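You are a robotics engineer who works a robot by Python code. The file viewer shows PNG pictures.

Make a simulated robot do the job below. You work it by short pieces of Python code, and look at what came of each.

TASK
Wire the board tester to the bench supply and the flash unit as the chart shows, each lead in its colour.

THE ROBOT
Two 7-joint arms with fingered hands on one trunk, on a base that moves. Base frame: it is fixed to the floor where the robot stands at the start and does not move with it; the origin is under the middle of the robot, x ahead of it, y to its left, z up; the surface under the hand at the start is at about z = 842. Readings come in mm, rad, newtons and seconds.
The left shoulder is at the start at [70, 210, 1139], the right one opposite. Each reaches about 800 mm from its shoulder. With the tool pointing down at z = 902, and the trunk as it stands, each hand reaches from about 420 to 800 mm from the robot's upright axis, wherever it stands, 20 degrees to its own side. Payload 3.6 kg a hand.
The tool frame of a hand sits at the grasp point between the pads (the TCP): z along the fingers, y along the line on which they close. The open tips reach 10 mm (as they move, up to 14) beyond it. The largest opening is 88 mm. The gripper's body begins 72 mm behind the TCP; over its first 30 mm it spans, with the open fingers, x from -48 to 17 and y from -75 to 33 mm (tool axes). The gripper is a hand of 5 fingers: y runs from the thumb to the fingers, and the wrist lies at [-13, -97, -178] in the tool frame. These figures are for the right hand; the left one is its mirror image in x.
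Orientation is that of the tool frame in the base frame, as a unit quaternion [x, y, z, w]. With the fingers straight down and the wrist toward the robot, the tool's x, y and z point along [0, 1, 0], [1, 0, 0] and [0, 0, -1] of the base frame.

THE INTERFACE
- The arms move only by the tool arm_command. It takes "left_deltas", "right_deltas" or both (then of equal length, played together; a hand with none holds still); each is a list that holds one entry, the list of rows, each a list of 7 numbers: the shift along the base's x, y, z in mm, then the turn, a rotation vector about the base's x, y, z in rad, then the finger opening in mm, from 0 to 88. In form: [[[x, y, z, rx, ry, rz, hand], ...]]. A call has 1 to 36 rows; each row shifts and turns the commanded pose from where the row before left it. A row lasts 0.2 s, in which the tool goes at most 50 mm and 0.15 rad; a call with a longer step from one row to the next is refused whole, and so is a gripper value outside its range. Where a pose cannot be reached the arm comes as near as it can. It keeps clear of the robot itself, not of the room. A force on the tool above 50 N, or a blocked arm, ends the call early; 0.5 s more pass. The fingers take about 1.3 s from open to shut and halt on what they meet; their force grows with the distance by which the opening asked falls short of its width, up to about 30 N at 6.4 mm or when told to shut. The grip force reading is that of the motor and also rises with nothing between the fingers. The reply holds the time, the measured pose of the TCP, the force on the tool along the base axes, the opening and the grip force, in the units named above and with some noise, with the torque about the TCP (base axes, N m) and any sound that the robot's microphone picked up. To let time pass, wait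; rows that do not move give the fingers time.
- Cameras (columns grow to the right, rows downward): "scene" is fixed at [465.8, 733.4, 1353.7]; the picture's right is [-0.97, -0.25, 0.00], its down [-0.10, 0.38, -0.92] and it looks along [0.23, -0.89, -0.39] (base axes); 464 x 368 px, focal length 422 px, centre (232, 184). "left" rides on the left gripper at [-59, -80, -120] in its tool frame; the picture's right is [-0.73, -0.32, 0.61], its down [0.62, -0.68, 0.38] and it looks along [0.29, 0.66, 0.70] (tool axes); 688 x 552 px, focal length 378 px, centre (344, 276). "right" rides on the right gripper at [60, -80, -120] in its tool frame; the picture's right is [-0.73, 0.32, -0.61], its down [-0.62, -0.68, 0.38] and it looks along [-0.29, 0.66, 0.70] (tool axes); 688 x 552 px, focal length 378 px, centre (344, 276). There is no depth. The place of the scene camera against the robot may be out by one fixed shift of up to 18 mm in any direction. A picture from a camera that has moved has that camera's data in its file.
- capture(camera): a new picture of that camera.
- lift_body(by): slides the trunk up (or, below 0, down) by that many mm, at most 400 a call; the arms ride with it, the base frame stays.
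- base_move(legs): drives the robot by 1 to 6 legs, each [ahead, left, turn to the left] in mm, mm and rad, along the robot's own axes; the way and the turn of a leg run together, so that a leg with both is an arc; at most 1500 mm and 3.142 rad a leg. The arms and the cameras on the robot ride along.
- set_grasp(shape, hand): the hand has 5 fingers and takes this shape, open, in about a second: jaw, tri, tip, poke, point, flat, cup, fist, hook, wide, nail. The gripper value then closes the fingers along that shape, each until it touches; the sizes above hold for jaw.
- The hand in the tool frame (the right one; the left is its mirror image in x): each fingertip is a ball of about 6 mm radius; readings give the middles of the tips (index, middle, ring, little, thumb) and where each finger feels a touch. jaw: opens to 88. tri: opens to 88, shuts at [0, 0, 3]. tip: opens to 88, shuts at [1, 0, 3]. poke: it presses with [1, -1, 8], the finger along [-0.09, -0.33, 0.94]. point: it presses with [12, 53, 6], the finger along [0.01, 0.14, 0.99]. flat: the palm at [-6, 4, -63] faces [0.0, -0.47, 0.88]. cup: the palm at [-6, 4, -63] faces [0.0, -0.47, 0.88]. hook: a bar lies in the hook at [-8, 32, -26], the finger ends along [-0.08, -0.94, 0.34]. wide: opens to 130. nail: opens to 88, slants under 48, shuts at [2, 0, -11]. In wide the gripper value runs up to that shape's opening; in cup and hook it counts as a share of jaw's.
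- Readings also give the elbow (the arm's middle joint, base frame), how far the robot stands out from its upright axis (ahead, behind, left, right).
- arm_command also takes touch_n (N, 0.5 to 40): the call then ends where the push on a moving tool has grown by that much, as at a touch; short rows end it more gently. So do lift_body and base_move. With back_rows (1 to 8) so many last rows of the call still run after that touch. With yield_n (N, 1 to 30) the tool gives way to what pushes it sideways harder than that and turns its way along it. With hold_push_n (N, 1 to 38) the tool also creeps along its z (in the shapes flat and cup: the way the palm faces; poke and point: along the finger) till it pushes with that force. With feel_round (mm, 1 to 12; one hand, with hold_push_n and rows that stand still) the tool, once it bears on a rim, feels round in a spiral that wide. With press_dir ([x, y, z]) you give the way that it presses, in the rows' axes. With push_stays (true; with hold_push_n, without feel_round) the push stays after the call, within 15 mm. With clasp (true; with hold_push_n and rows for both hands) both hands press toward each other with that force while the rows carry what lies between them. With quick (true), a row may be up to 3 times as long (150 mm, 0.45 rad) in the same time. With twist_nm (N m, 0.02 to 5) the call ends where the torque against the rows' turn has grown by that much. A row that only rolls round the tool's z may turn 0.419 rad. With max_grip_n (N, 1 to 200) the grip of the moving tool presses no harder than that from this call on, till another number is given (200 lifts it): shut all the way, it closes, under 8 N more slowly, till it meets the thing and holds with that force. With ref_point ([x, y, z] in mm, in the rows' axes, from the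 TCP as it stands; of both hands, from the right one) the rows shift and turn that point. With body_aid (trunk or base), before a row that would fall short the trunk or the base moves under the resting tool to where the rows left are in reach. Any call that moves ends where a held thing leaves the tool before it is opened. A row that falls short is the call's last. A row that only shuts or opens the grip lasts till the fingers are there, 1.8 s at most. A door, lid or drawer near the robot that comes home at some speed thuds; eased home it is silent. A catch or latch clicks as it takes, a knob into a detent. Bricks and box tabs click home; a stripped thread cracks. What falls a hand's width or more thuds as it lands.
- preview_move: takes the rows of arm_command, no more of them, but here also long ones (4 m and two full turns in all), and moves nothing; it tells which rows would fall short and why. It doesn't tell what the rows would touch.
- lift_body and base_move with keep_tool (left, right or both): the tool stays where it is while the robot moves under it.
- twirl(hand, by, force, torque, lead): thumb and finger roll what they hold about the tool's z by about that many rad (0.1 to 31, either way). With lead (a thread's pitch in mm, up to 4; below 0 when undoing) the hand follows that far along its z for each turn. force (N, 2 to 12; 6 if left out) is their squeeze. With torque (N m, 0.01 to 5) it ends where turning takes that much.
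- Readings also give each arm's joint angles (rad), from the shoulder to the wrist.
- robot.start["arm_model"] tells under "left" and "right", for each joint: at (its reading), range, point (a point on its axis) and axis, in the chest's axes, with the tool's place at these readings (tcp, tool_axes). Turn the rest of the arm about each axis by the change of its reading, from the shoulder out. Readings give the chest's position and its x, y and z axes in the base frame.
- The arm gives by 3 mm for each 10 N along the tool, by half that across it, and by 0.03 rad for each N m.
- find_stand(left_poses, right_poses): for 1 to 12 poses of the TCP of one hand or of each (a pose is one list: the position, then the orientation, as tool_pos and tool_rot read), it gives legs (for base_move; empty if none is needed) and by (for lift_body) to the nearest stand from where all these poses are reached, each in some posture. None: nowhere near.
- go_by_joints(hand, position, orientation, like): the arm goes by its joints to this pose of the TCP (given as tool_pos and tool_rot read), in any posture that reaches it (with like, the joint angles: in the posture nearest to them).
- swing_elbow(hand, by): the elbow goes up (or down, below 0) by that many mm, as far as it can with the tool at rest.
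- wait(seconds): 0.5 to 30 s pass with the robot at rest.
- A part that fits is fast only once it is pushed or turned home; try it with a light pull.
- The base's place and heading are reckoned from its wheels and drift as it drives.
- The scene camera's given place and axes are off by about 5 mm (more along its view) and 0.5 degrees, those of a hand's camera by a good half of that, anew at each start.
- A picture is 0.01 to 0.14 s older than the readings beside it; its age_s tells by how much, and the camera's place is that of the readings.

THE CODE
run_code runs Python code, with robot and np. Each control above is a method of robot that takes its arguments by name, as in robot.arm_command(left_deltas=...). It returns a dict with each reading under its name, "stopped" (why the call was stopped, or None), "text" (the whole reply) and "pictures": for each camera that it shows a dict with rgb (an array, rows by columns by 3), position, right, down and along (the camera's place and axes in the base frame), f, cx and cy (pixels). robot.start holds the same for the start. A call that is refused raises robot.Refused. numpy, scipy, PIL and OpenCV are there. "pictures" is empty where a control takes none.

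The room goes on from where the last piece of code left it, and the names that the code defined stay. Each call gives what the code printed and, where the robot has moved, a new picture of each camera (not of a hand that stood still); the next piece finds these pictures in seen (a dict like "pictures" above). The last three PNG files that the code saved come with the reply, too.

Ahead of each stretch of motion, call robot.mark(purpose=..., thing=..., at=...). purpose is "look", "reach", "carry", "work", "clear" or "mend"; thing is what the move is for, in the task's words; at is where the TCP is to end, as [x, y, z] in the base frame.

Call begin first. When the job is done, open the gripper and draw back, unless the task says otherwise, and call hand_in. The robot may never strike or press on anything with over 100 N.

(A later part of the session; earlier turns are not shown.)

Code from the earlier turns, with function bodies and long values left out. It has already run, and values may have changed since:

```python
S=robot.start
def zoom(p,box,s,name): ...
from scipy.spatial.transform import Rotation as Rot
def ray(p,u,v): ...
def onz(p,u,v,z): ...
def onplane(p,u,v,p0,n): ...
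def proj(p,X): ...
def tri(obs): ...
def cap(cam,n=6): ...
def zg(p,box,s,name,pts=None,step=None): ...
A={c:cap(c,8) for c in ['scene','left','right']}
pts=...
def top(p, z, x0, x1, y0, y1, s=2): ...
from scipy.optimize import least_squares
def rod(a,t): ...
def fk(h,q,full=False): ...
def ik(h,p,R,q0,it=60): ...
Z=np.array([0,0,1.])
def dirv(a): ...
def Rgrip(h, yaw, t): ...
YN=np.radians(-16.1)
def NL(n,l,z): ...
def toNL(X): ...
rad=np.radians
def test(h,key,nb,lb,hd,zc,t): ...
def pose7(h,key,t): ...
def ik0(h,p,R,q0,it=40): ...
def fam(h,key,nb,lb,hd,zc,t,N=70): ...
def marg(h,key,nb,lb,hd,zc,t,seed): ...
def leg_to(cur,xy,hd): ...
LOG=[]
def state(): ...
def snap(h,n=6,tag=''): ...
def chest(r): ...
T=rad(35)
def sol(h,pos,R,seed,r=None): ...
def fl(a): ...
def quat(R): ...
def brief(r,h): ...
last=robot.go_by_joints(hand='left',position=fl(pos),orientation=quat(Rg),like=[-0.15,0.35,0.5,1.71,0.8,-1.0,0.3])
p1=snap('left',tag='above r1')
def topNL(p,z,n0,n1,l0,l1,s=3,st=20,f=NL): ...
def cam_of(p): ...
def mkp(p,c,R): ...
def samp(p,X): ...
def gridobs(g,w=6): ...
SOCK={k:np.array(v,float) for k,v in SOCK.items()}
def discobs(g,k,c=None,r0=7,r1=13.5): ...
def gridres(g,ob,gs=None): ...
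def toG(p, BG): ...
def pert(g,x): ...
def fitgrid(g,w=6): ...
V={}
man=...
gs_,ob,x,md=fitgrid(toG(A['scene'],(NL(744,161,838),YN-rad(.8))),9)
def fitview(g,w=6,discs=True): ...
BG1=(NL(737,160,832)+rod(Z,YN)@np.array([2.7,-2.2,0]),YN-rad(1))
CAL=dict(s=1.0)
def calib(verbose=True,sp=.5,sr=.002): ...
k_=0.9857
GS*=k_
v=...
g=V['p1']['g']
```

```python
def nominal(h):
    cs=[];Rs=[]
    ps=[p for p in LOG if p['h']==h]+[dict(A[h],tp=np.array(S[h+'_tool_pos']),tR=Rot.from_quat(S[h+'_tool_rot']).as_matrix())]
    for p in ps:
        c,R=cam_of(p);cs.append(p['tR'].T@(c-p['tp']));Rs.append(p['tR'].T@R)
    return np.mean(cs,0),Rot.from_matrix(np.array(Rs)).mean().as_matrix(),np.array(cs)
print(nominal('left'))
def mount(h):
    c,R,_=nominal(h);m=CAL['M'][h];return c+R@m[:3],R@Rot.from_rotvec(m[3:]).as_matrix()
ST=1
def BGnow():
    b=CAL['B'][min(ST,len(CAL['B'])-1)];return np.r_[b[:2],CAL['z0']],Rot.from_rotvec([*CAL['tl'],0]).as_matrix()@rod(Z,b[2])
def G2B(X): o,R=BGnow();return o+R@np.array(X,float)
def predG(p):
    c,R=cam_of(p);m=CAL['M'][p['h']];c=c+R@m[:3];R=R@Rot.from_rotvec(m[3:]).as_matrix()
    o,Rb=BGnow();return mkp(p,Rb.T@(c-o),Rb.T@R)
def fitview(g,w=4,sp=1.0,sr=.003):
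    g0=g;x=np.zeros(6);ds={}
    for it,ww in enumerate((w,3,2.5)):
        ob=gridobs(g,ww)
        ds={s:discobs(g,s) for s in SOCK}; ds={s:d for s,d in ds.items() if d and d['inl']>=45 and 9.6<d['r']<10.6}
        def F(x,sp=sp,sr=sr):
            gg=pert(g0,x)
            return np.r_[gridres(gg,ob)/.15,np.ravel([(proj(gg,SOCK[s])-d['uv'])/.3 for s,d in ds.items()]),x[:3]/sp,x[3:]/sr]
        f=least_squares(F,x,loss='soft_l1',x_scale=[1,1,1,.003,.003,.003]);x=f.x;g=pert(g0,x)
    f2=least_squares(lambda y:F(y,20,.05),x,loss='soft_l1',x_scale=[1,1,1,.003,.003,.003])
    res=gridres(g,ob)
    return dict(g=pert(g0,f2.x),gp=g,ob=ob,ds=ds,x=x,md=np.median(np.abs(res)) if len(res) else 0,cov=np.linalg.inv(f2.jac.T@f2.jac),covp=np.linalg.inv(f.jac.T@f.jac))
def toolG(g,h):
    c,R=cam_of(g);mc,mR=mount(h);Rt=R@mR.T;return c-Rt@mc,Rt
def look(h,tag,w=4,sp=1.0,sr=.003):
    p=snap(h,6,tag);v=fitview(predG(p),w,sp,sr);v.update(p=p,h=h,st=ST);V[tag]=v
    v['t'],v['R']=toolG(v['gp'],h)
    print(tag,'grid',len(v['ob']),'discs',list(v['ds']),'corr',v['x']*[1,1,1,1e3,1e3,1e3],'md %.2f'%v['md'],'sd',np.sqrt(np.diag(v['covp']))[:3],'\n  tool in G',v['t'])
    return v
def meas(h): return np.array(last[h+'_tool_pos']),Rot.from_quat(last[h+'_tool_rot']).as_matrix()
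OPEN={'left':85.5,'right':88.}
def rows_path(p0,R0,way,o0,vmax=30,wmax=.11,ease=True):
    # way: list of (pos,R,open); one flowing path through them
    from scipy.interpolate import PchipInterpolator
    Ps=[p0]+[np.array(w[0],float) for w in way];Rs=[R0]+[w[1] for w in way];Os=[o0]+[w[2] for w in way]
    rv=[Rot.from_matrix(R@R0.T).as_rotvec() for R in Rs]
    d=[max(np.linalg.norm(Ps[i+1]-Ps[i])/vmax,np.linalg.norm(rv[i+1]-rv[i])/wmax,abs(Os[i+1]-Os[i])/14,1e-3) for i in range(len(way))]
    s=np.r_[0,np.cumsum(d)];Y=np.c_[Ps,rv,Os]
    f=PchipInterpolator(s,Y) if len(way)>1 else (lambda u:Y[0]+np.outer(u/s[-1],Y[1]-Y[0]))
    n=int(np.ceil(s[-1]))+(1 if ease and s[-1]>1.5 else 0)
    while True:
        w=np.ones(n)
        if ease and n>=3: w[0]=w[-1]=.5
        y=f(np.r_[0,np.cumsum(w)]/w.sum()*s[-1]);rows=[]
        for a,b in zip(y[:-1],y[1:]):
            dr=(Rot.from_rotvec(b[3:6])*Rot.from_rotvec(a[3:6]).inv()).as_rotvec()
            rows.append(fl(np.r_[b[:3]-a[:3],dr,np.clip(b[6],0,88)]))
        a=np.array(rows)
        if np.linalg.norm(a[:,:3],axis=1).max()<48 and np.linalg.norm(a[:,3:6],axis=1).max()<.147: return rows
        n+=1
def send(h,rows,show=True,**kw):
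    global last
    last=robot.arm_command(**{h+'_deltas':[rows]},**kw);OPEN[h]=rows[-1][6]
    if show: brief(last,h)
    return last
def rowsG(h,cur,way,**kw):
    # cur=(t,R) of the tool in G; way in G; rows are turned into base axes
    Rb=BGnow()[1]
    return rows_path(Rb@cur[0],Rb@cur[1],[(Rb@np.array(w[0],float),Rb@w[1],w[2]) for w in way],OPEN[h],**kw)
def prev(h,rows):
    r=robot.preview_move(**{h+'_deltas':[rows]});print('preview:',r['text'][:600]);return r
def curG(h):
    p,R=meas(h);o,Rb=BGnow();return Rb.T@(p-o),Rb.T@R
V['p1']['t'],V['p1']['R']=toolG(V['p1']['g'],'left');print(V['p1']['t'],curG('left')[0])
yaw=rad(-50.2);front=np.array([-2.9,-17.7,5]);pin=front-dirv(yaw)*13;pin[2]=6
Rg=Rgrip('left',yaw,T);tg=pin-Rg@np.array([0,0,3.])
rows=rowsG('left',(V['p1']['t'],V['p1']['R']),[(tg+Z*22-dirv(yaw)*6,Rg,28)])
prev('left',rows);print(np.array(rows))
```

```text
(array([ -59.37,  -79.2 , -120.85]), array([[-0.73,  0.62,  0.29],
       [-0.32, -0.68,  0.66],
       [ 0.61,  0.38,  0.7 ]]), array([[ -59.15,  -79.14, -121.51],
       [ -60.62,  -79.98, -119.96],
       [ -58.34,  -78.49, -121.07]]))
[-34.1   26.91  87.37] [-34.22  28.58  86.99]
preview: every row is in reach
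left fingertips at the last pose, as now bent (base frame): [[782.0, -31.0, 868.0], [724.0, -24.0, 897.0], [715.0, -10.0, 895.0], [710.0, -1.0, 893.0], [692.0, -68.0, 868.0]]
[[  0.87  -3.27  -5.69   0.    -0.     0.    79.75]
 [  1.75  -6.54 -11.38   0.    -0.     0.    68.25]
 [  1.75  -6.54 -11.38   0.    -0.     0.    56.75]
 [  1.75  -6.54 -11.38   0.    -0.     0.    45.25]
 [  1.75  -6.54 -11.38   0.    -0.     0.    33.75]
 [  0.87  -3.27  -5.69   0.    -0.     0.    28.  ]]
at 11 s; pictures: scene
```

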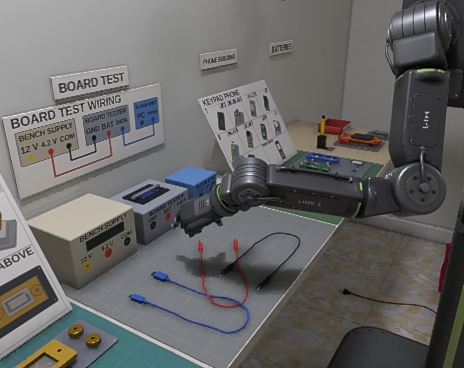

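```python
def nominal(h):
    sg=1 if h=='right' else -1
    R=np.array([[-0.7255,0.3239*sg,-0.607*sg],[-0.624*sg,-0.681,0.3824],[-0.2897*sg,0.6565,0.6965]]).T
    R=Rot.from_matrix(R).as_matrix()
    cs=[np.array([59.5*sg,-79.8,-120.1])]*5
    for p in LOG:
        if p['h']==h:
            c,Rc=cam_of(p);cs.append((Rc@R.T).T@(c-p['tp']))
    return np.mean(cs,0),R,np.array(cs[5:])
print(nominal('left'))
send('left',rows)
v=look('left','r1_near');calib()
zg(v['p'],(0,0,688,552),2,'a.png',pts=v['ob'][:,3:])
```

```text
(array([ -59.62,  -79.73, -120.28]), array([[-0.73,  0.62,  0.29],
       [-0.32, -0.68,  0.66],
       [ 0.61,  0.38,  0.7 ]]), array([[ -58.91,  -79.11, -121.65],
       [ -60.91,  -80.01, -119.79]]))
stopped None | pos [737.8, -49.4, 871.0] NL [722.56 157.14 871.  ] F [0.6, 0.8, -0.1] T [0.01, 0.01, 0.03] open 24.1 grip 0.1 
  q [-0.223, 0.358, 0.586, 1.592, 0.897, -0.846, 0.211] elbow [321.2, -55.6, 1029.6] tips [-1.4, 10.9, 0.5] [-0.9, -13.0, 1.3]
  >> left joints allow a turn about the tool's z of: [1.396, -0.873]
r1_near grid 29 discs ['12V', '4.2V', 'COM', 'GND', 'BAT', 'DATA'] corr [-0.02 -0.11  0.39  0.61  1.52  1.81] md 0.06 sd [0.18 0.12 0.22] 
  tool in G [-16.16  -2.09  32.36]
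scale 0.9987+-0.0023 z0 839.2+-1.6 B [[757.15 -51.48 -16.93]
 [753.51 -52.6  -17.12]]
left [-0.39 -2.49 -2.3   1.4   1.78 -1.95] [1.36 0.94 1.83 1.4  1.78 2.04]
right [ 0.73 -1.67  2.47 -3.89 -1.    1.1 ] [1.49 1.35 1.65 2.26 2.07 2.36]
   L0 [ 0.14 -0.02 -0.02  1.77  1.04  0.13]
   R0 [-0.2  -0.03 -0.03  0.2  -0.93  0.69]
   p1 [ 0.11 -0.21 -0.08 -0.16 -0.73 -0.2 ]
   st1 [-4.7   1.42  0.08 -1.83 -8.47  1.43]
   r1_near [-0.1   0.01 -0.15 -0.38 -1.46 -1.19]
at 13 s; pictures: scene, left, a.png
```

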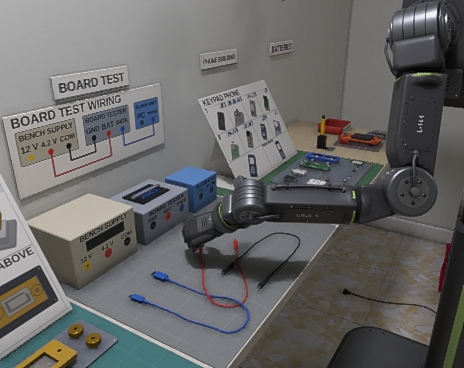

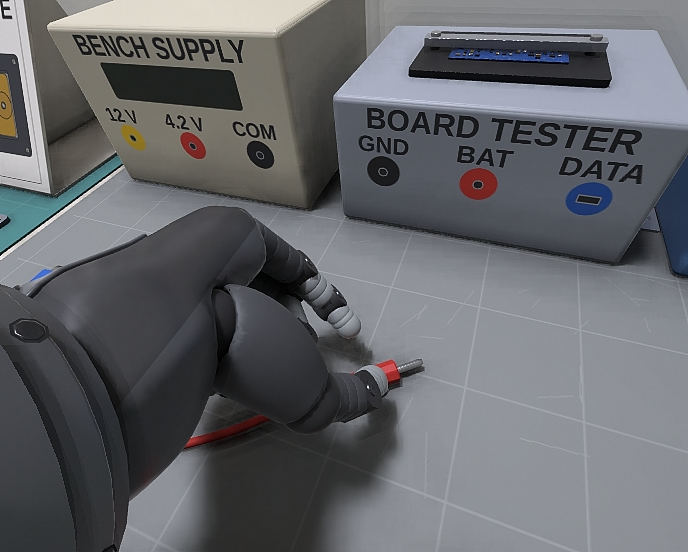

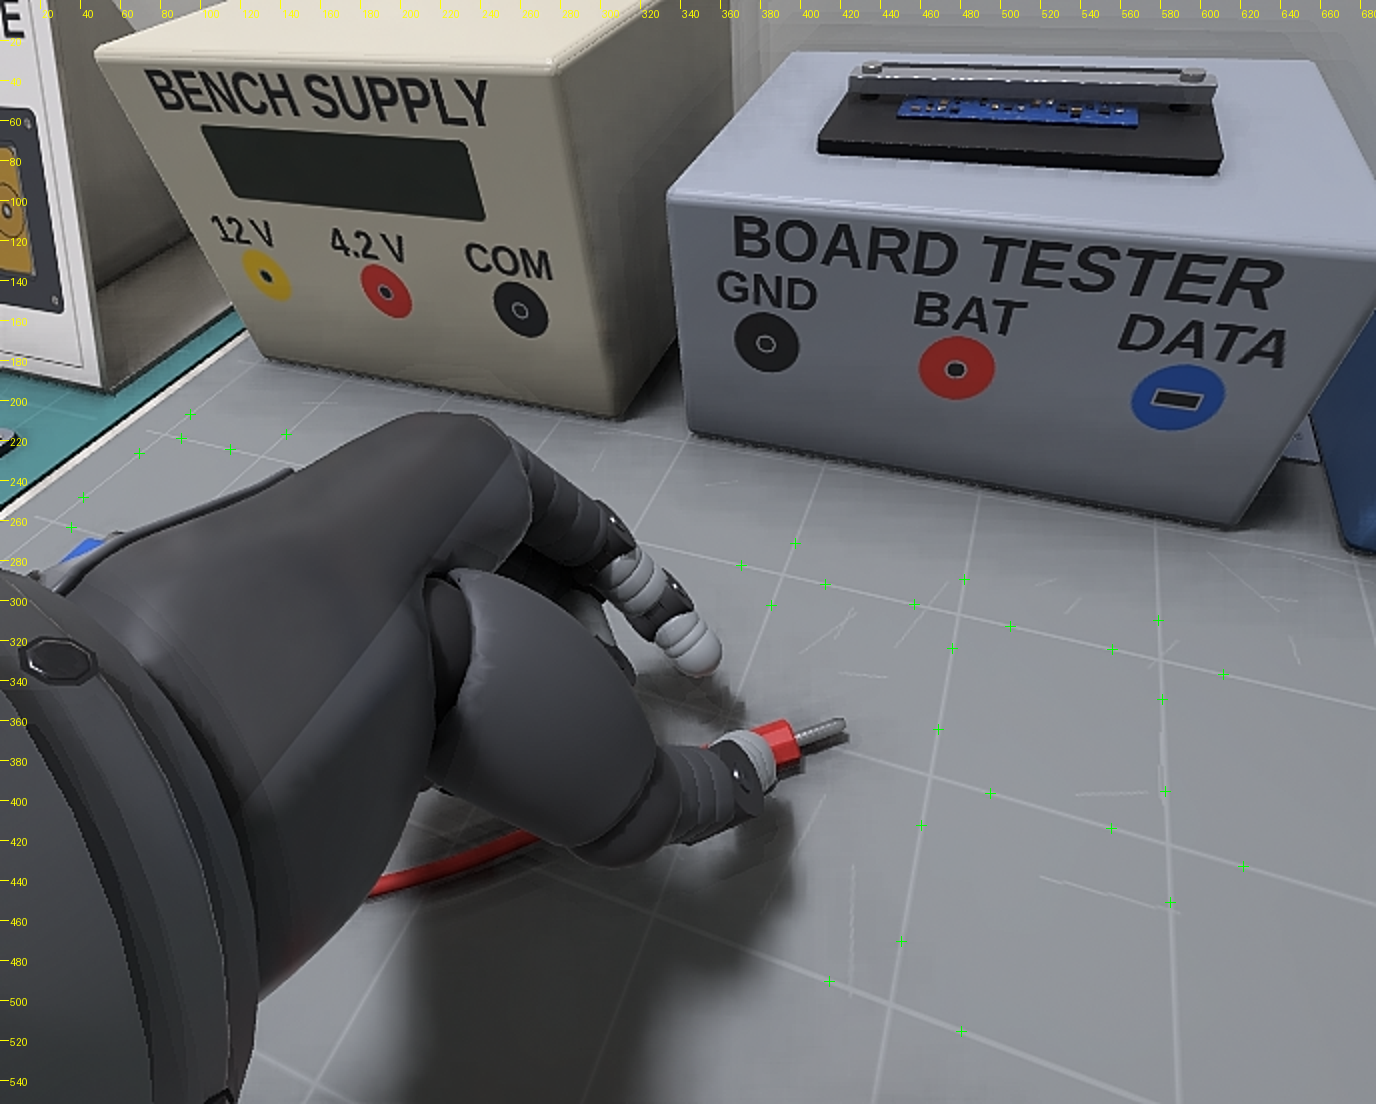

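```python
last=robot.wait(seconds=0.5);brief(last,'left');print(last['left_fingertips'])
v=look('left','r1_near2')
tp=np.array(last['left_fingertips']);X=v['t']+tp@v['R'].T;print(X)
zg(v['p'],(280,240,450,430),6,'a.png',pts=proj(v['gp'],X))
```

```text
stopped None | pos [737.8, -49.4, 871.0] NL [722.56 157.14 871.  ] F [-0.8, -0.6, -0.6] T [0.01, 0.01, 0.0] open 25.7 grip 0.1 
  q [-0.223, 0.358, 0.586, 1.592, 0.897, -0.846, 0.211] elbow [321.2, -55.6, 1029.6] tips [-0.1, 19.8, 2.9] [0.4, -20.6, 3.3]
  >> left_mean force: [-0.29, 0.31, -0.4]
  >> right_mean force: [-0.28, 0.17, 0.2]
[[-0.1, 19.8, 2.9], [7.7, -3.1, -40.3], [20.6, -5.9, -46.2], [31.5, -6.0, -51.5], [0.4, -20.6, 3.3]]
r1_near2 grid 29 discs ['12V', '4.2V', 'COM', 'GND', 'BAT', 'DATA'] corr [-0.14 -0.16  0.28  0.47  1.19  1.3 ] md 0.06 sd [0.18 0.12 0.22] 
  tool in G [-16.32  -2.06  32.22]
[[  0.05   9.23  29.95]
 [-37.56  18.61  60.77]
 [-48.61  27.57  58.18]
 [-56.31  36.72  56.25]
 [-31.18 -16.4   29.25]]
at 14 s; pictures: scene, a.png
```

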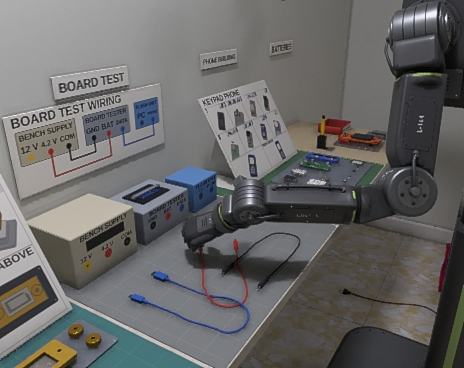

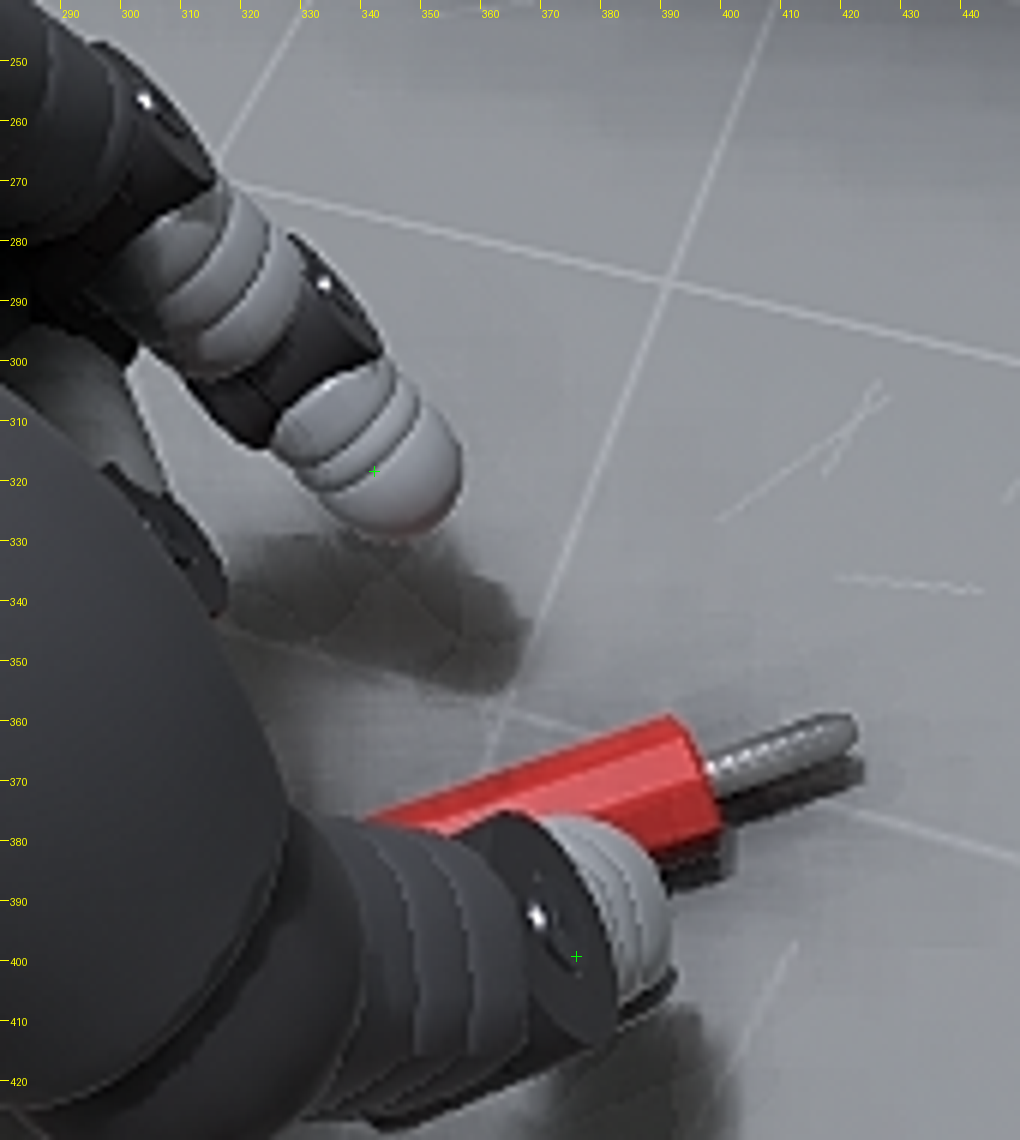

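```python
del V['r1_near']
g=v['gp']
print('front top',onz(g,280+686/6,240+745/6,9.5),'tip',onz(g,280+857/6,240+729/6,5), tri([(g,280+857/6,240+729/6),(V['p1']['g'],385+1045/12,375+250/12)]))
def descend(h,cur,tgt,R,op,pre=3,extra=3,touch=2.0):
    # straight to 'pre' mm above the target, then slowly down to a touch
    rows=rowsG(h,cur,[(tgt+Z*pre,R,op)],vmax=5,ease=False)
    rows+= [[0,0,-.8,0,0,0,op]]*int(np.ceil((pre+extra)/.8))
    return send(h,rows,touch_n=touch)
tg=pin-Rg@np.array([0,-.3,3.1])
descend('left',(v['t'],v['R']),tg,Rg,28)
v=look('left','r1_down')
tp=np.array(last['left_fingertips']);X=v['t']+tp@v['R'].T;print(X)
zg(v['p'],(280,240,450,430),6,'a.png',pts=proj(v['gp'],X))
```

```text
front top [ -3.64 -16.32   9.5 ] tip [  4.41 -28.18   5.  ] (array([  4.59, -28.2 ,   4.87]), [0.1, 0.1])
stopped stopped in row 6 (left hand): the force on the tool changed by as much as was asked; the commanded pose now lies on the row's line, as far along as the tool got | pos [740.2, -53.1, 852.4] NL [725.89 154.25 852.4 ] F [0.3, 0.8, 0.7] T [0.01, -0.01, -0.02] open 26.7 grip 0.0 
  q [-0.202, 0.344, 0.565, 1.532, 0.894, -0.803, 0.183] elbow [324.6, -60.3, 1027.3] tips [0.2, 19.6, 3.6] [0.4, -20.6, 3.3]
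  >> left_touch: [-, -, -, -, [4.1, -23.7, 10.2]]
  >> left joints allow a turn about the tool's z of: [1.396, -1.047]
  >> stopped in row 6 (left hand): the force on the tool changed by as much as was asked; the commanded pose now lies on the row's line, as far along as the tool got
r1_down grid 33 discs ['12V', '4.2V', 'COM', 'GND', 'BAT', 'DATA'] corr [-1.5  -0.28  1.56 -1.31  0.59  1.21] md 0.07 sd [0.14 0.1  0.18] 
  tool in G [-12.31  -4.74  14.27]
[[  3.9    6.44  11.23]
 [-33.72  15.77  42.8 ]
 [-44.84  24.63  40.21]
 [-52.63  33.71  38.28]
 [-27.05 -19.22  11.31]]
at 16 s; pictures: scene, left, a.png
```

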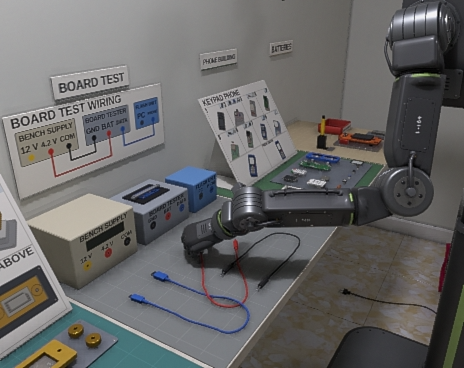

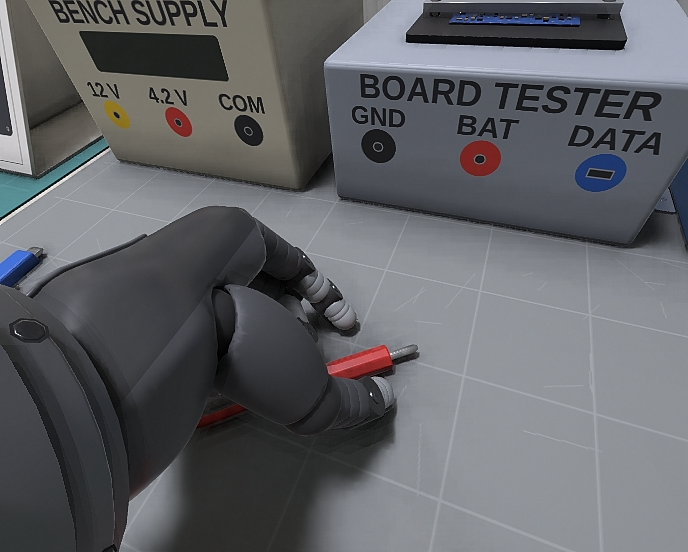

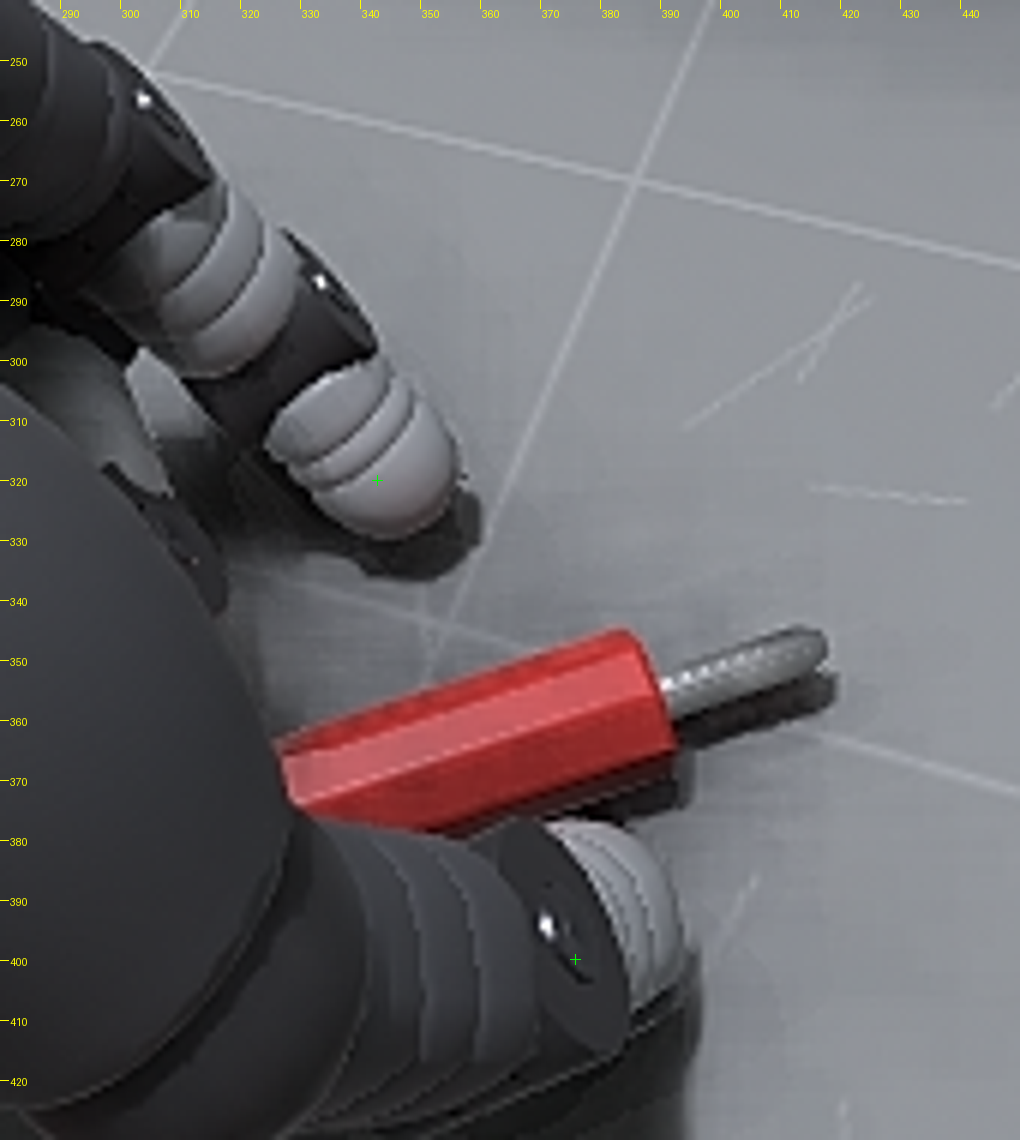

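```python
robot.mark(purpose='reach',thing='red lead, first plug',at=fl(last['left_tool_pos']))
send('left',[[0,0,0,0,0,0,14],[0,0,0,0,0,0,0],[0,0,0,0,0,0,0]],max_grip_n=25)
v=look('left','r1_grip')
tp=np.array(last['left_fingertips']);X=v['t']+tp@v['R'].T;print(X)
zg(v['p'],(300,290,440,410),8,'a.png',pts=proj(v['gp'],X))
```

```text
stopped None | pos [741.1, -52.6, 855.1] NL [726.62 154.98 855.1 ] F [-0.4, -0.2, 5.0] T [-0.02, 0.03, 0.04] open 6.3 grip 18.8 
  q [-0.202, 0.346, 0.567, 1.536, 0.894, -0.803, 0.185] elbow [325.8, -65.2, 1026.7] tips [-2.5, 4.2, 2.6] [-1.6, -3.7, 1.1]
  >> left_mean force: [0.0, 0.3, 2.17]
  >> left_touch: [[0.6, 3.4, 6.4], -, -, -, [1.1, -3.5, 5.6]]
  >> right_mean force: [0.07, -0.1, -0.1]
  >> left joints allow a turn about the tool's z of: [1.396, -1.047]
r1_grip grid 34 discs ['12V', '4.2V', 'COM', 'GND', 'BAT', 'DATA'] corr [-0.37 -0.68  0.14 -0.62 -0.41  0.7 ] md 0.07 sd [0.14 0.1  0.19] 
  tool in G [-12.35  -4.71  16.86]
[[ -6.85  -4.7   16.19]
 [-35.79  18.31  50.55]
 [-47.32  27.01  47.94]
 [-54.54  34.81  44.61]
 [-13.92  -8.58  16.86]]
at 17 s; pictures: scene, left, a.png
```

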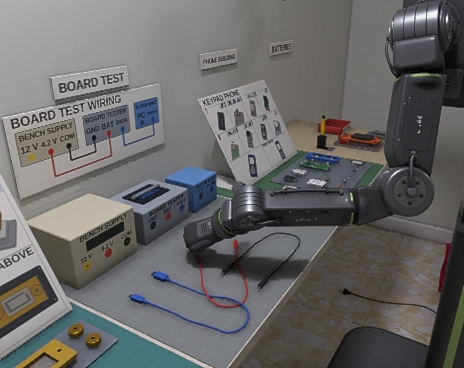

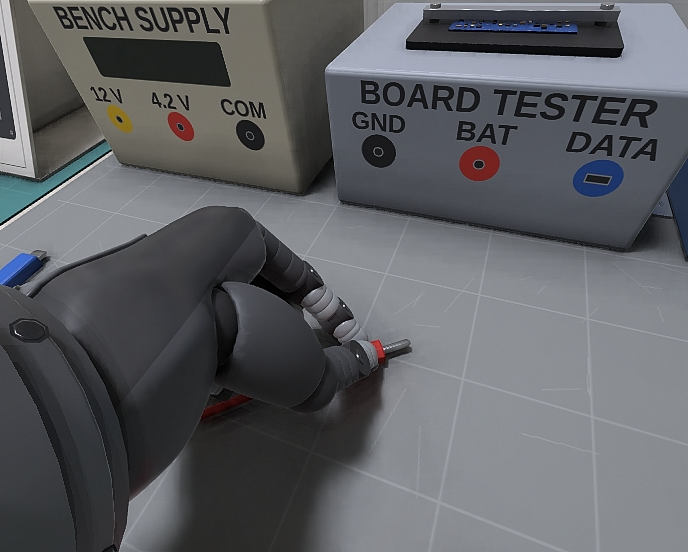

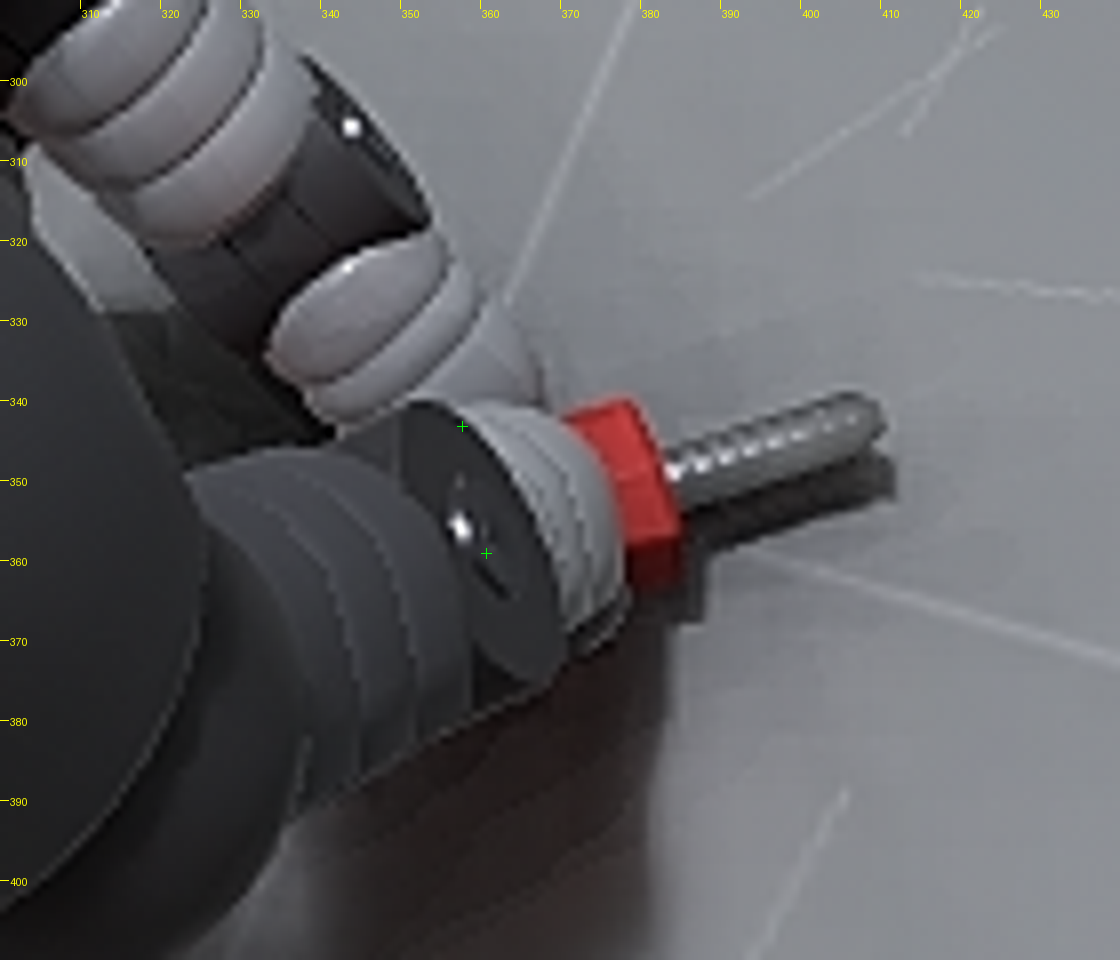

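```python
robot.mark(purpose='mend',thing='red lead, first plug',at=fl(np.array(last['left_tool_pos'])+[0,0,20]))
T=rad(25)
Rg=Rgrip('left',yaw,T)
send('left',[[0,0,0,0,0,0,22]]+rowsG('left',(v['t'],v['R']),[(v['t']+Z*18,Rg,22)])[:0],show=False)
send('left',rowsG('left',(v['t'],v['R']),[(v['t']+Z*16,Rg,40)]),show=False)
last=robot.set_grasp(shape='nail',hand='left');OPEN['left']=88;brief(last,'left')
send('left',[[0,0,0,0,0,0,o] for o in (70,52,38,28,24,24,24)])
print(last['left_fingertips'])
v=look('left','r1_nail')
tp=np.array(last['left_fingertips']);X=v['t']+tp@v['R'].T;print(X)
zg(v['p'],(270,240,450,430),6,'a.png',pts=proj(v['gp'],X))
```

```text
stopped None | pos [741.3, -54.0, 868.6] NL [727.2  153.69 868.6 ] F [0.1, 0.0, 0.1] T [-0.01, 0.01, 0.01] open 82.7 grip 0.1 
  q [-0.19, 0.353, 0.529, 1.658, 0.613, -0.93, 0.344] elbow [328.3, -59.2, 1027.2] tips [-0.7, 49.3, 1.7] [0.4, -50.0, 1.3]
stopped None | pos [741.3, -54.0, 868.5] NL [727.2  153.69 868.5 ] F [0.5, 0.4, 0.3] T [0.03, 0.0, 0.01] open 23.9 grip 0.0 
  q [-0.19, 0.353, 0.529, 1.658, 0.613, -0.93, 0.344] elbow [328.3, -59.2, 1027.2] tips [-1.0, 17.9, -9.7] [-1.0, -18.0, -12.2]
  >> left_mean force: [-0.05, -0.1, 0.03]
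  >> right_mean force: [0.03, -0.05, 0.02]
  >> left joints allow a turn about the tool's z of: [1.745, -0.698]
[[-1.0, 17.9, -9.7], [7.6, -3.2, -40.7], [20.5, -6.0, -47.2], [30.7, -6.9, -51.9], [-1.0, -18.0, -12.2]]
r1_nail grid 25 discs ['12V', '4.2V', 'COM', 'GND', 'BAT', 'DATA'] corr [ 0.79 -1.5   1.11  0.3  -1.06  0.43] md 0.09 sd [0.15 0.11 0.12] 
  tool in G [-11.53  -5.78  30.15]
[[  0.27   8.09  39.33]
 [-29.18  10.67  63.95]
 [-40.55  20.    64.47]
 [-48.4   28.08  64.47]
 [-28.04 -14.01  41.71]]
at 25 s; pictures: scene, left, a.png
```

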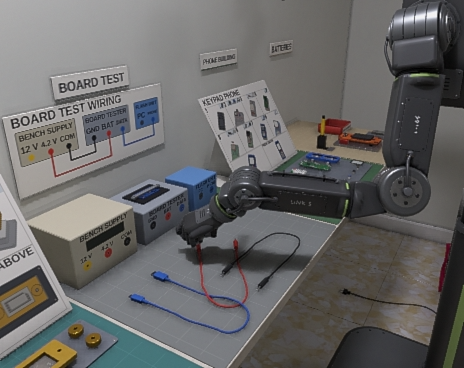

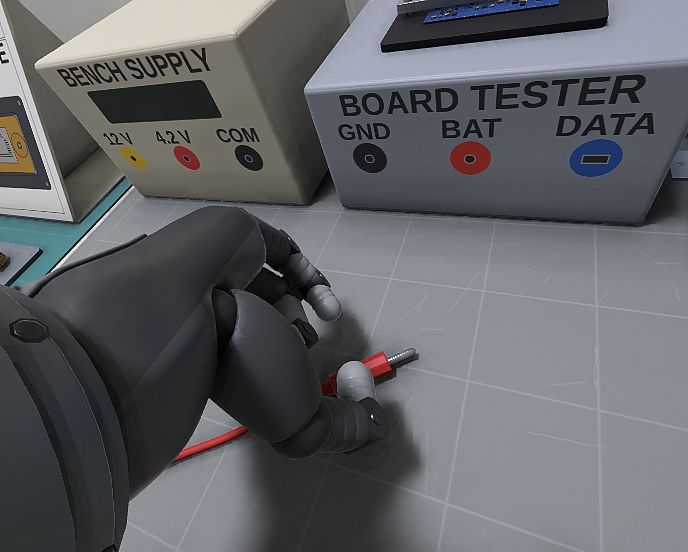

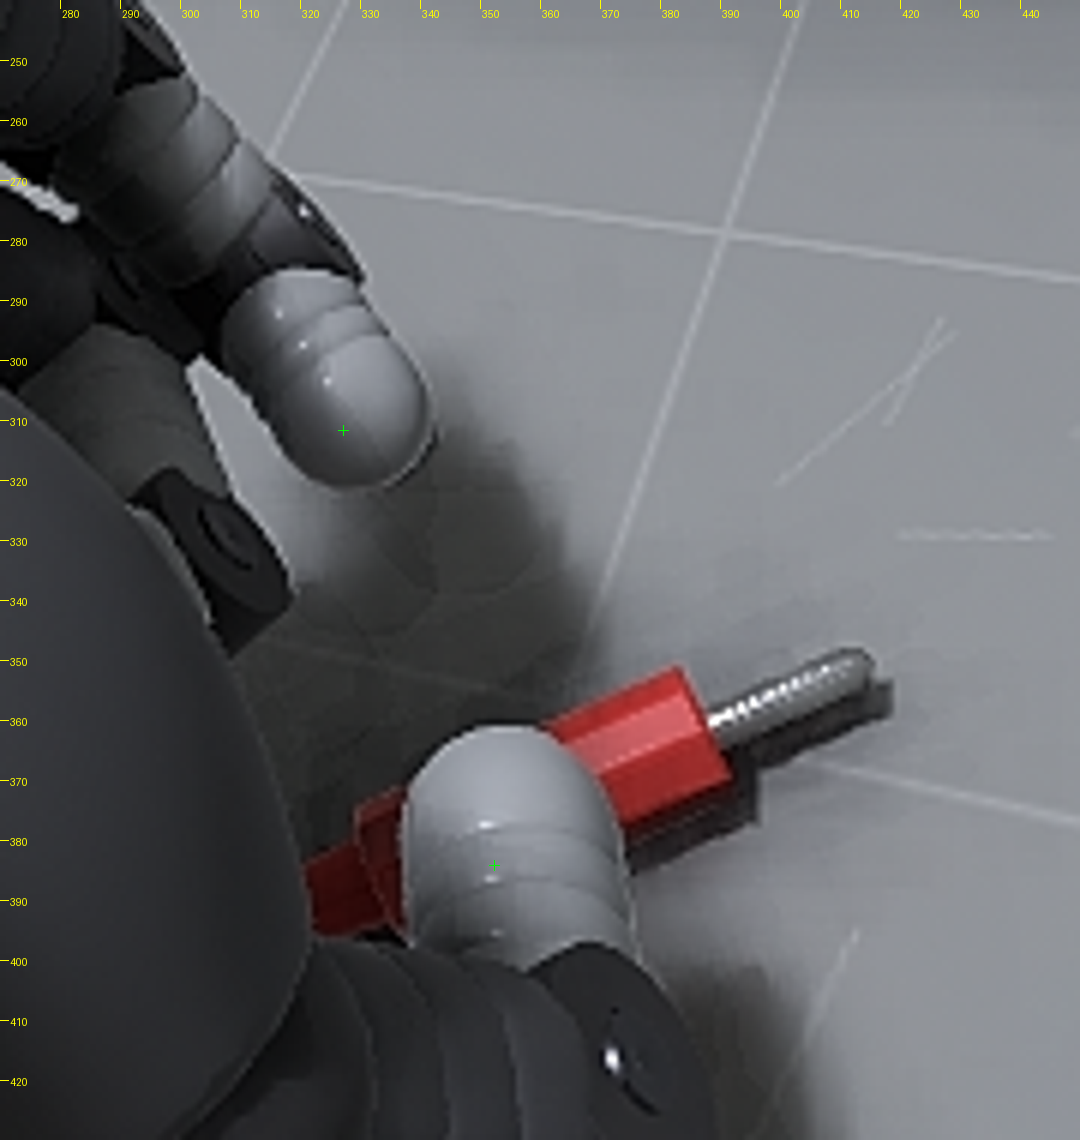

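```python
TIPOBS={'left':[([-0.1,19.8,2.9],(345,317.5),1.5),([0.4,-20.6,3.3],(376,392),3.5),([0.2,19.6,3.6],(344.3,317.5),1.5),([-1,17.9,-9.7],(328,308.5),1.6),([-1,-18,-12.2],(354.5,379),2.2)],'right':[]}
def calib(verbose=True,sp=.6,sr=.002):
    ks=[k for k in V if 'st' in V[k] and not V[k].get('skip')]; ns=max(V[k]['st'] for k in ks)+1
    NOM={h:nominal(h) for h in('left','right')}
    def unpack(x): return x[0],{'left':x[1:7],'right':x[7:13]},x[13],x[14:16],x[16:].reshape(ns,3)
    tr={}
    def F(x):
        s,M,z0,tl,B=unpack(x);out=[]
        for k in ks:
            v=V[k];c,R=cam_of(v['p']);m=M[v['h']];c=c+R@m[:3];R=R@Rot.from_rotvec(m[3:]).as_matrix()
            b=B[v['st']];Rb=Rot.from_rotvec([*tl,0]).as_matrix()@rod(Z,b[2]);cg,Rg_=cam_of(v['g'])
            e=np.r_[Rb.T@(c-np.r_[b[:2],z0])-cg*s,Rot.from_matrix(Rb.T@R@Rg_.T).as_rotvec()]
            C=v['cov']+np.diag([sp**2]*3+[sr**2]*3)
            v['e']=e; out.append(np.linalg.solve(np.linalg.cholesky(C),e))
        for h,m in M.items():
            out.append(np.r_[m[:3]/2.5,m[3:]/.004])
            c,R,_=NOM[h];cm=mkp(A[h],c+R@m[:3],R@Rot.from_rotvec(m[3:]).as_matrix())
            tr[h]=[proj(cm,X)-uv for X,uv,sg in TIPOBS[h]]
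            for e,(X,uv,sg) in zip(tr[h],TIPOBS[h]): out.append(e/sg)
        out.append([(s-1)/.003,*(tl/.001),(z0-842)/.7])
        for i in range(1,ns): out.append((B[i]-B[i-1])/[15,15,.02])
        return np.concatenate(out)
    x0=np.r_[1,np.zeros(12),841,0,0,np.tile([*BG1[0][:2],BG1[1]],ns)]
    f=least_squares(F,x0,x_scale='jac');F(f.x)
    s,M,z0,tl,B=unpack(f.x);sd=np.sqrt(np.diag(np.linalg.inv(f.jac.T@f.jac)))
    CAL.update(s=s,M=M,z0=z0,tl=tl,B=B)
    if verbose:
        print('scale %.4f+-%.4f z0 %.1f+-%.1f'%(s,sd[0],z0,sd[13]),'B',B*[1,1,57.3])
        for h,i in(('left',1),('right',7)): print(h,M[h]*[1,1,1,1e3,1e3,1e3],sd[i:i+6]*[1,1,1,1e3,1e3,1e3],np.array(tr[h]).ravel())
        for k in ks[-verbose*6:]: print('  ',k,V[k]['e']*[1,1,1,1e3,1e3,1e3])
calib(2)
v['t'],v['R']=toolG(v['gp'],'left');g=v['gp'];print(v['t'],v['t']+tp@v['R'].T)
topNL(g,5,-40,20,-45,25,s=14,st=10,f=None).save('b.png')
```

```text
scale 0.9997+-0.0013 z0 841.6+-0.6 B [[755.02 -51.63 -16.85]
 [750.7  -52.02 -17.08]]
left [-0.96 -2.   -6.51  1.03  1.08 -2.89] [0.41 0.35 0.84 1.11 1.66 1.86] [-1.15 -1.    0.67  2.83  0.13  0.18  1.22  1.07 -0.6   0.53]
right [ 2.2  -0.76 -0.63 -3.2  -1.58  0.39] [1.14 1.09 1.1  2.22 2.05 2.3 ] []
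   L0 [ 0.09 -0.1   0.24  1.71  0.48 -0.13]
   R0 [-0.14  0.04 -0.17  0.17 -0.95  0.41]
   p1 [-0.08 -0.59  0.16 -0.53 -0.63  0.2 ]
   st1 [-5.02  1.63  0.29 -2.03 -9.04  1.79]
   r1_near2 [-0.25 -0.3   0.17 -0.84 -1.35 -0.9 ]
   r1_down [ 1.15 -0.22 -1.09  0.96 -0.63 -0.79]
   r1_grip [ 0.03  0.19  0.37  0.22  0.62 -0.33]
   r1_nail [-0.81  0.64 -0.4  -0.58  0.88 -0.04]
[-8.68 -4.62 27.13] [[  3.13   9.23  36.31]
 [-26.31  11.84  60.93]
 [-37.67  21.19  61.45]
 [-45.52  29.27  61.45]
 [-25.2  -12.84  38.68]]
at 25 s; pictures: b.png
```

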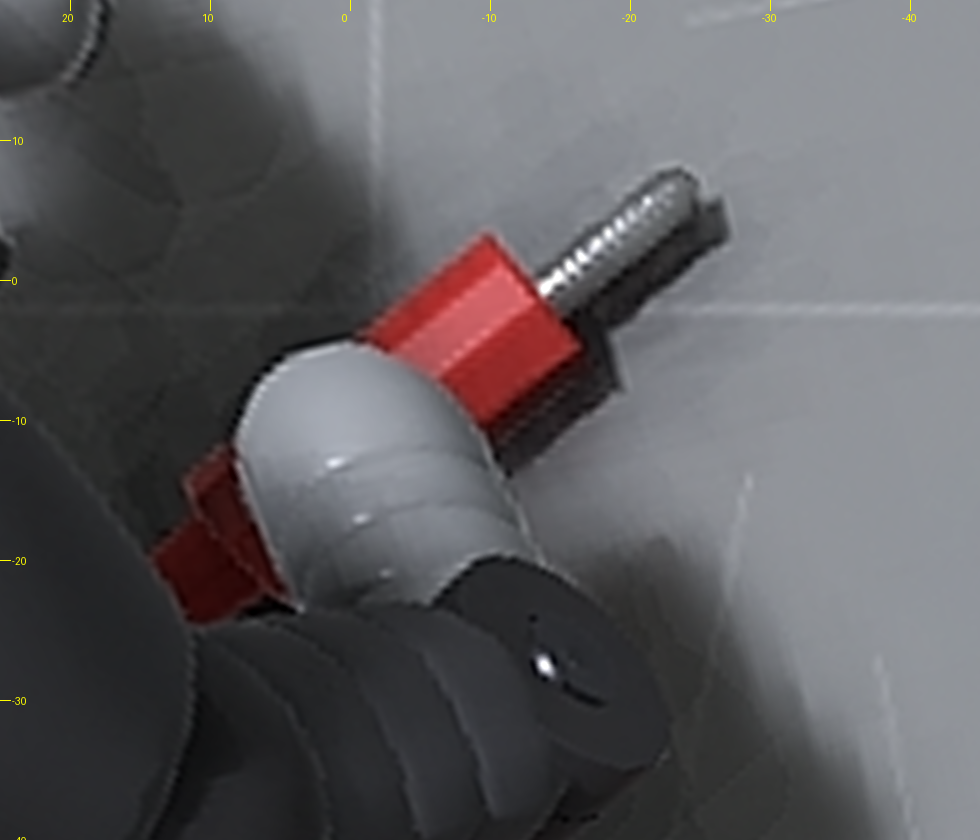

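```python
yaw=rad(-51.5);front=np.array([-0.9,-13.2,5]);pin=front-dirv(yaw)*15;pin[2]=7
Rg=Rgrip('left',yaw,T);tg=pin-Rg@np.array([-1,0,-11.])
robot.mark(purpose='reach',thing='red lead, first plug',at=fl(G2B(tg)))
descend('left',(v['t'],v['R']),tg,Rg,24,pre=4,extra=3,touch=2.5)
v=look('left','r1_down2')
tp=np.array(last['left_fingertips']);X=v['t']+tp@v['R'].T;print(X)
zg(v['p'],(250,240,450,470),5,'a.png',pts=proj(v['gp'],X))
```

```text
stopped stopped in row 13 (left hand): the force on the tool changed by as much as was asked; the commanded pose now lies on the row's line, as far along as the tool got | pos [741.8, -53.6, 838.8] NL [727.57 154.21 838.8 ] F [0.0, 0.0, 0.8] T [0.03, 0.02, -0.01] open 23.8 grip 0.1 
  q [-0.178, 0.351, 0.499, 1.552, 0.653, -0.834, 0.269] elbow [333.8, -62.8, 1024.3] tips [-1.0, 17.9, -9.7] [-1.0, -18.0, -12.2]
  >> left_touch: [[2.6, 14.5, -5.7], -, -, -, -]
  >> left joints allow a turn about the tool's z of: [1.571, -2.443]
  >> stopped in row 13 (left hand): the force on the tool changed by as much as was asked; the commanded pose now lies on the row's line, as far along as the tool got
r1_down2 grid 31 discs ['12V', '4.2V', 'COM', 'GND', 'BAT', 'DATA'] corr [-1.15 -0.17  0.3   0.19 -0.06 -0.68] md 0.06 sd [0.12 0.07 0.14] 
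  tool in G [-8.15 -4.39 -2.63]
[[  3.88   9.2    6.63]
 [-25.6   12.29  31.16]
 [-36.78  21.85  31.67]
 [-44.47  30.07  31.67]
 [-24.86 -12.33   8.84]]
at 28 s; pictures: scene, left, a.png
```

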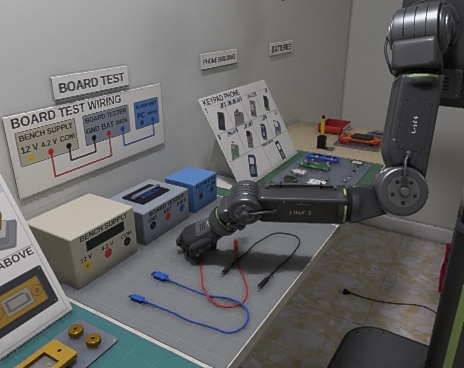

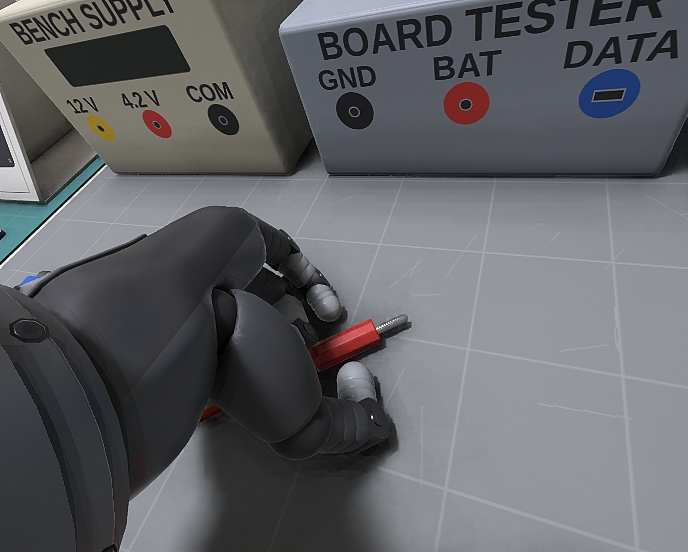

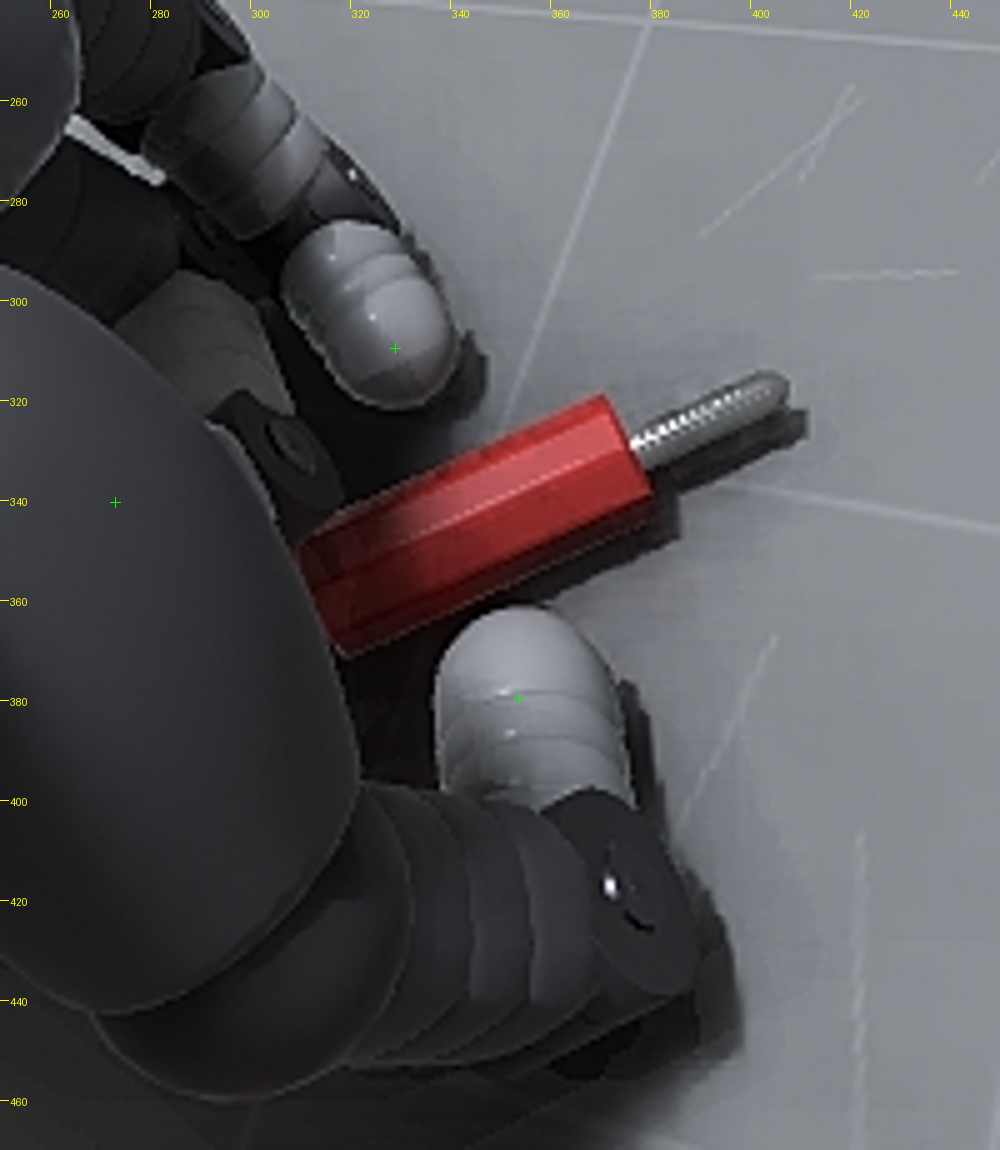

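```python
send('left',[[0,0,0,0,0,0,24]]*3,hold_push_n=3,press_dir=[0,0,-1])
send('left',[[0,0,0,0,0,0,0]]*2,hold_push_n=3,press_dir=[0,0,-1],max_grip_n=5)
v=look('left','r1_grip2');V['r1_grip2']['skip']=True
tp=np.array(last['left_fingertips']);X=v['t']+tp@v['R'].T;print(X)
zg(v['p'],(280,270,430,410),8,'a.png',pts=proj(v['gp'],X))
```

```text
stopped None | pos [741.7, -53.7, 838.4] NL [727.5  154.09 838.4 ] F [0.8, 0.6, 3.2] T [-0.02, 0.07, -0.04] open 23.5 grip 0.1 
  q [-0.176, 0.351, 0.499, 1.548, 0.653, -0.833, 0.267] elbow [335.4, -65.8, 1025.2] tips [-1.6, 17.7, -11.3] [-1.0, -18.0, -12.2]
  >> left_mean force: [0.25, 0.43, 2.66]
  >> left_touch: [[2.0, 13.2, -5.6], -, -, -, [1.4, -20.1, -6.1]]
  >> right_mean force: [0.11, -0.03, -0.02]
  >> left joints allow a turn about the tool's z of: [1.571, -2.443]
stopped None | pos [741.5, -53.8, 838.3] NL [727.34 153.94 838.3 ] F [0.5, -0.6, 2.7] T [-0.01, 0.03, 0.0] open 7.3 grip 4.8 
  q [-0.176, 0.351, 0.499, 1.548, 0.653, -0.833, 0.267] elbow [335.4, -65.8, 1025.2] tips [-2.9, 7.3, -10.0] [-1.8, -12.7, -12.3]
  >> left_mean force: [-0.38, 0.52, 2.66]
  >> left_touch: [[-0.5, 5.0, -7.8], -, -, -, [-1.2, -8.4, -9.2]]
  >> right_mean force: [0.09, 0.09, -0.06]
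  >> left joints allow a turn about the tool's z of: [1.571, -2.443]
r1_grip2 grid 32 discs ['12V', '4.2V', 'COM', 'GND', 'BAT', 'DATA'] corr [-1.13 -0.3   0.15  0.26 -0.17 -0.74] md 0.09 sd [0.11 0.07 0.13] 
  tool in G [-8.35 -4.75 -3.22]
[[ -3.62   0.99   7.09]
 [-25.82  11.92  30.56]
 [-37.    21.47  31.06]
 [-44.7   29.7   31.07]
 [-20.49  -9.93   8.67]]
at 30 s; pictures: scene, left, a.png
```

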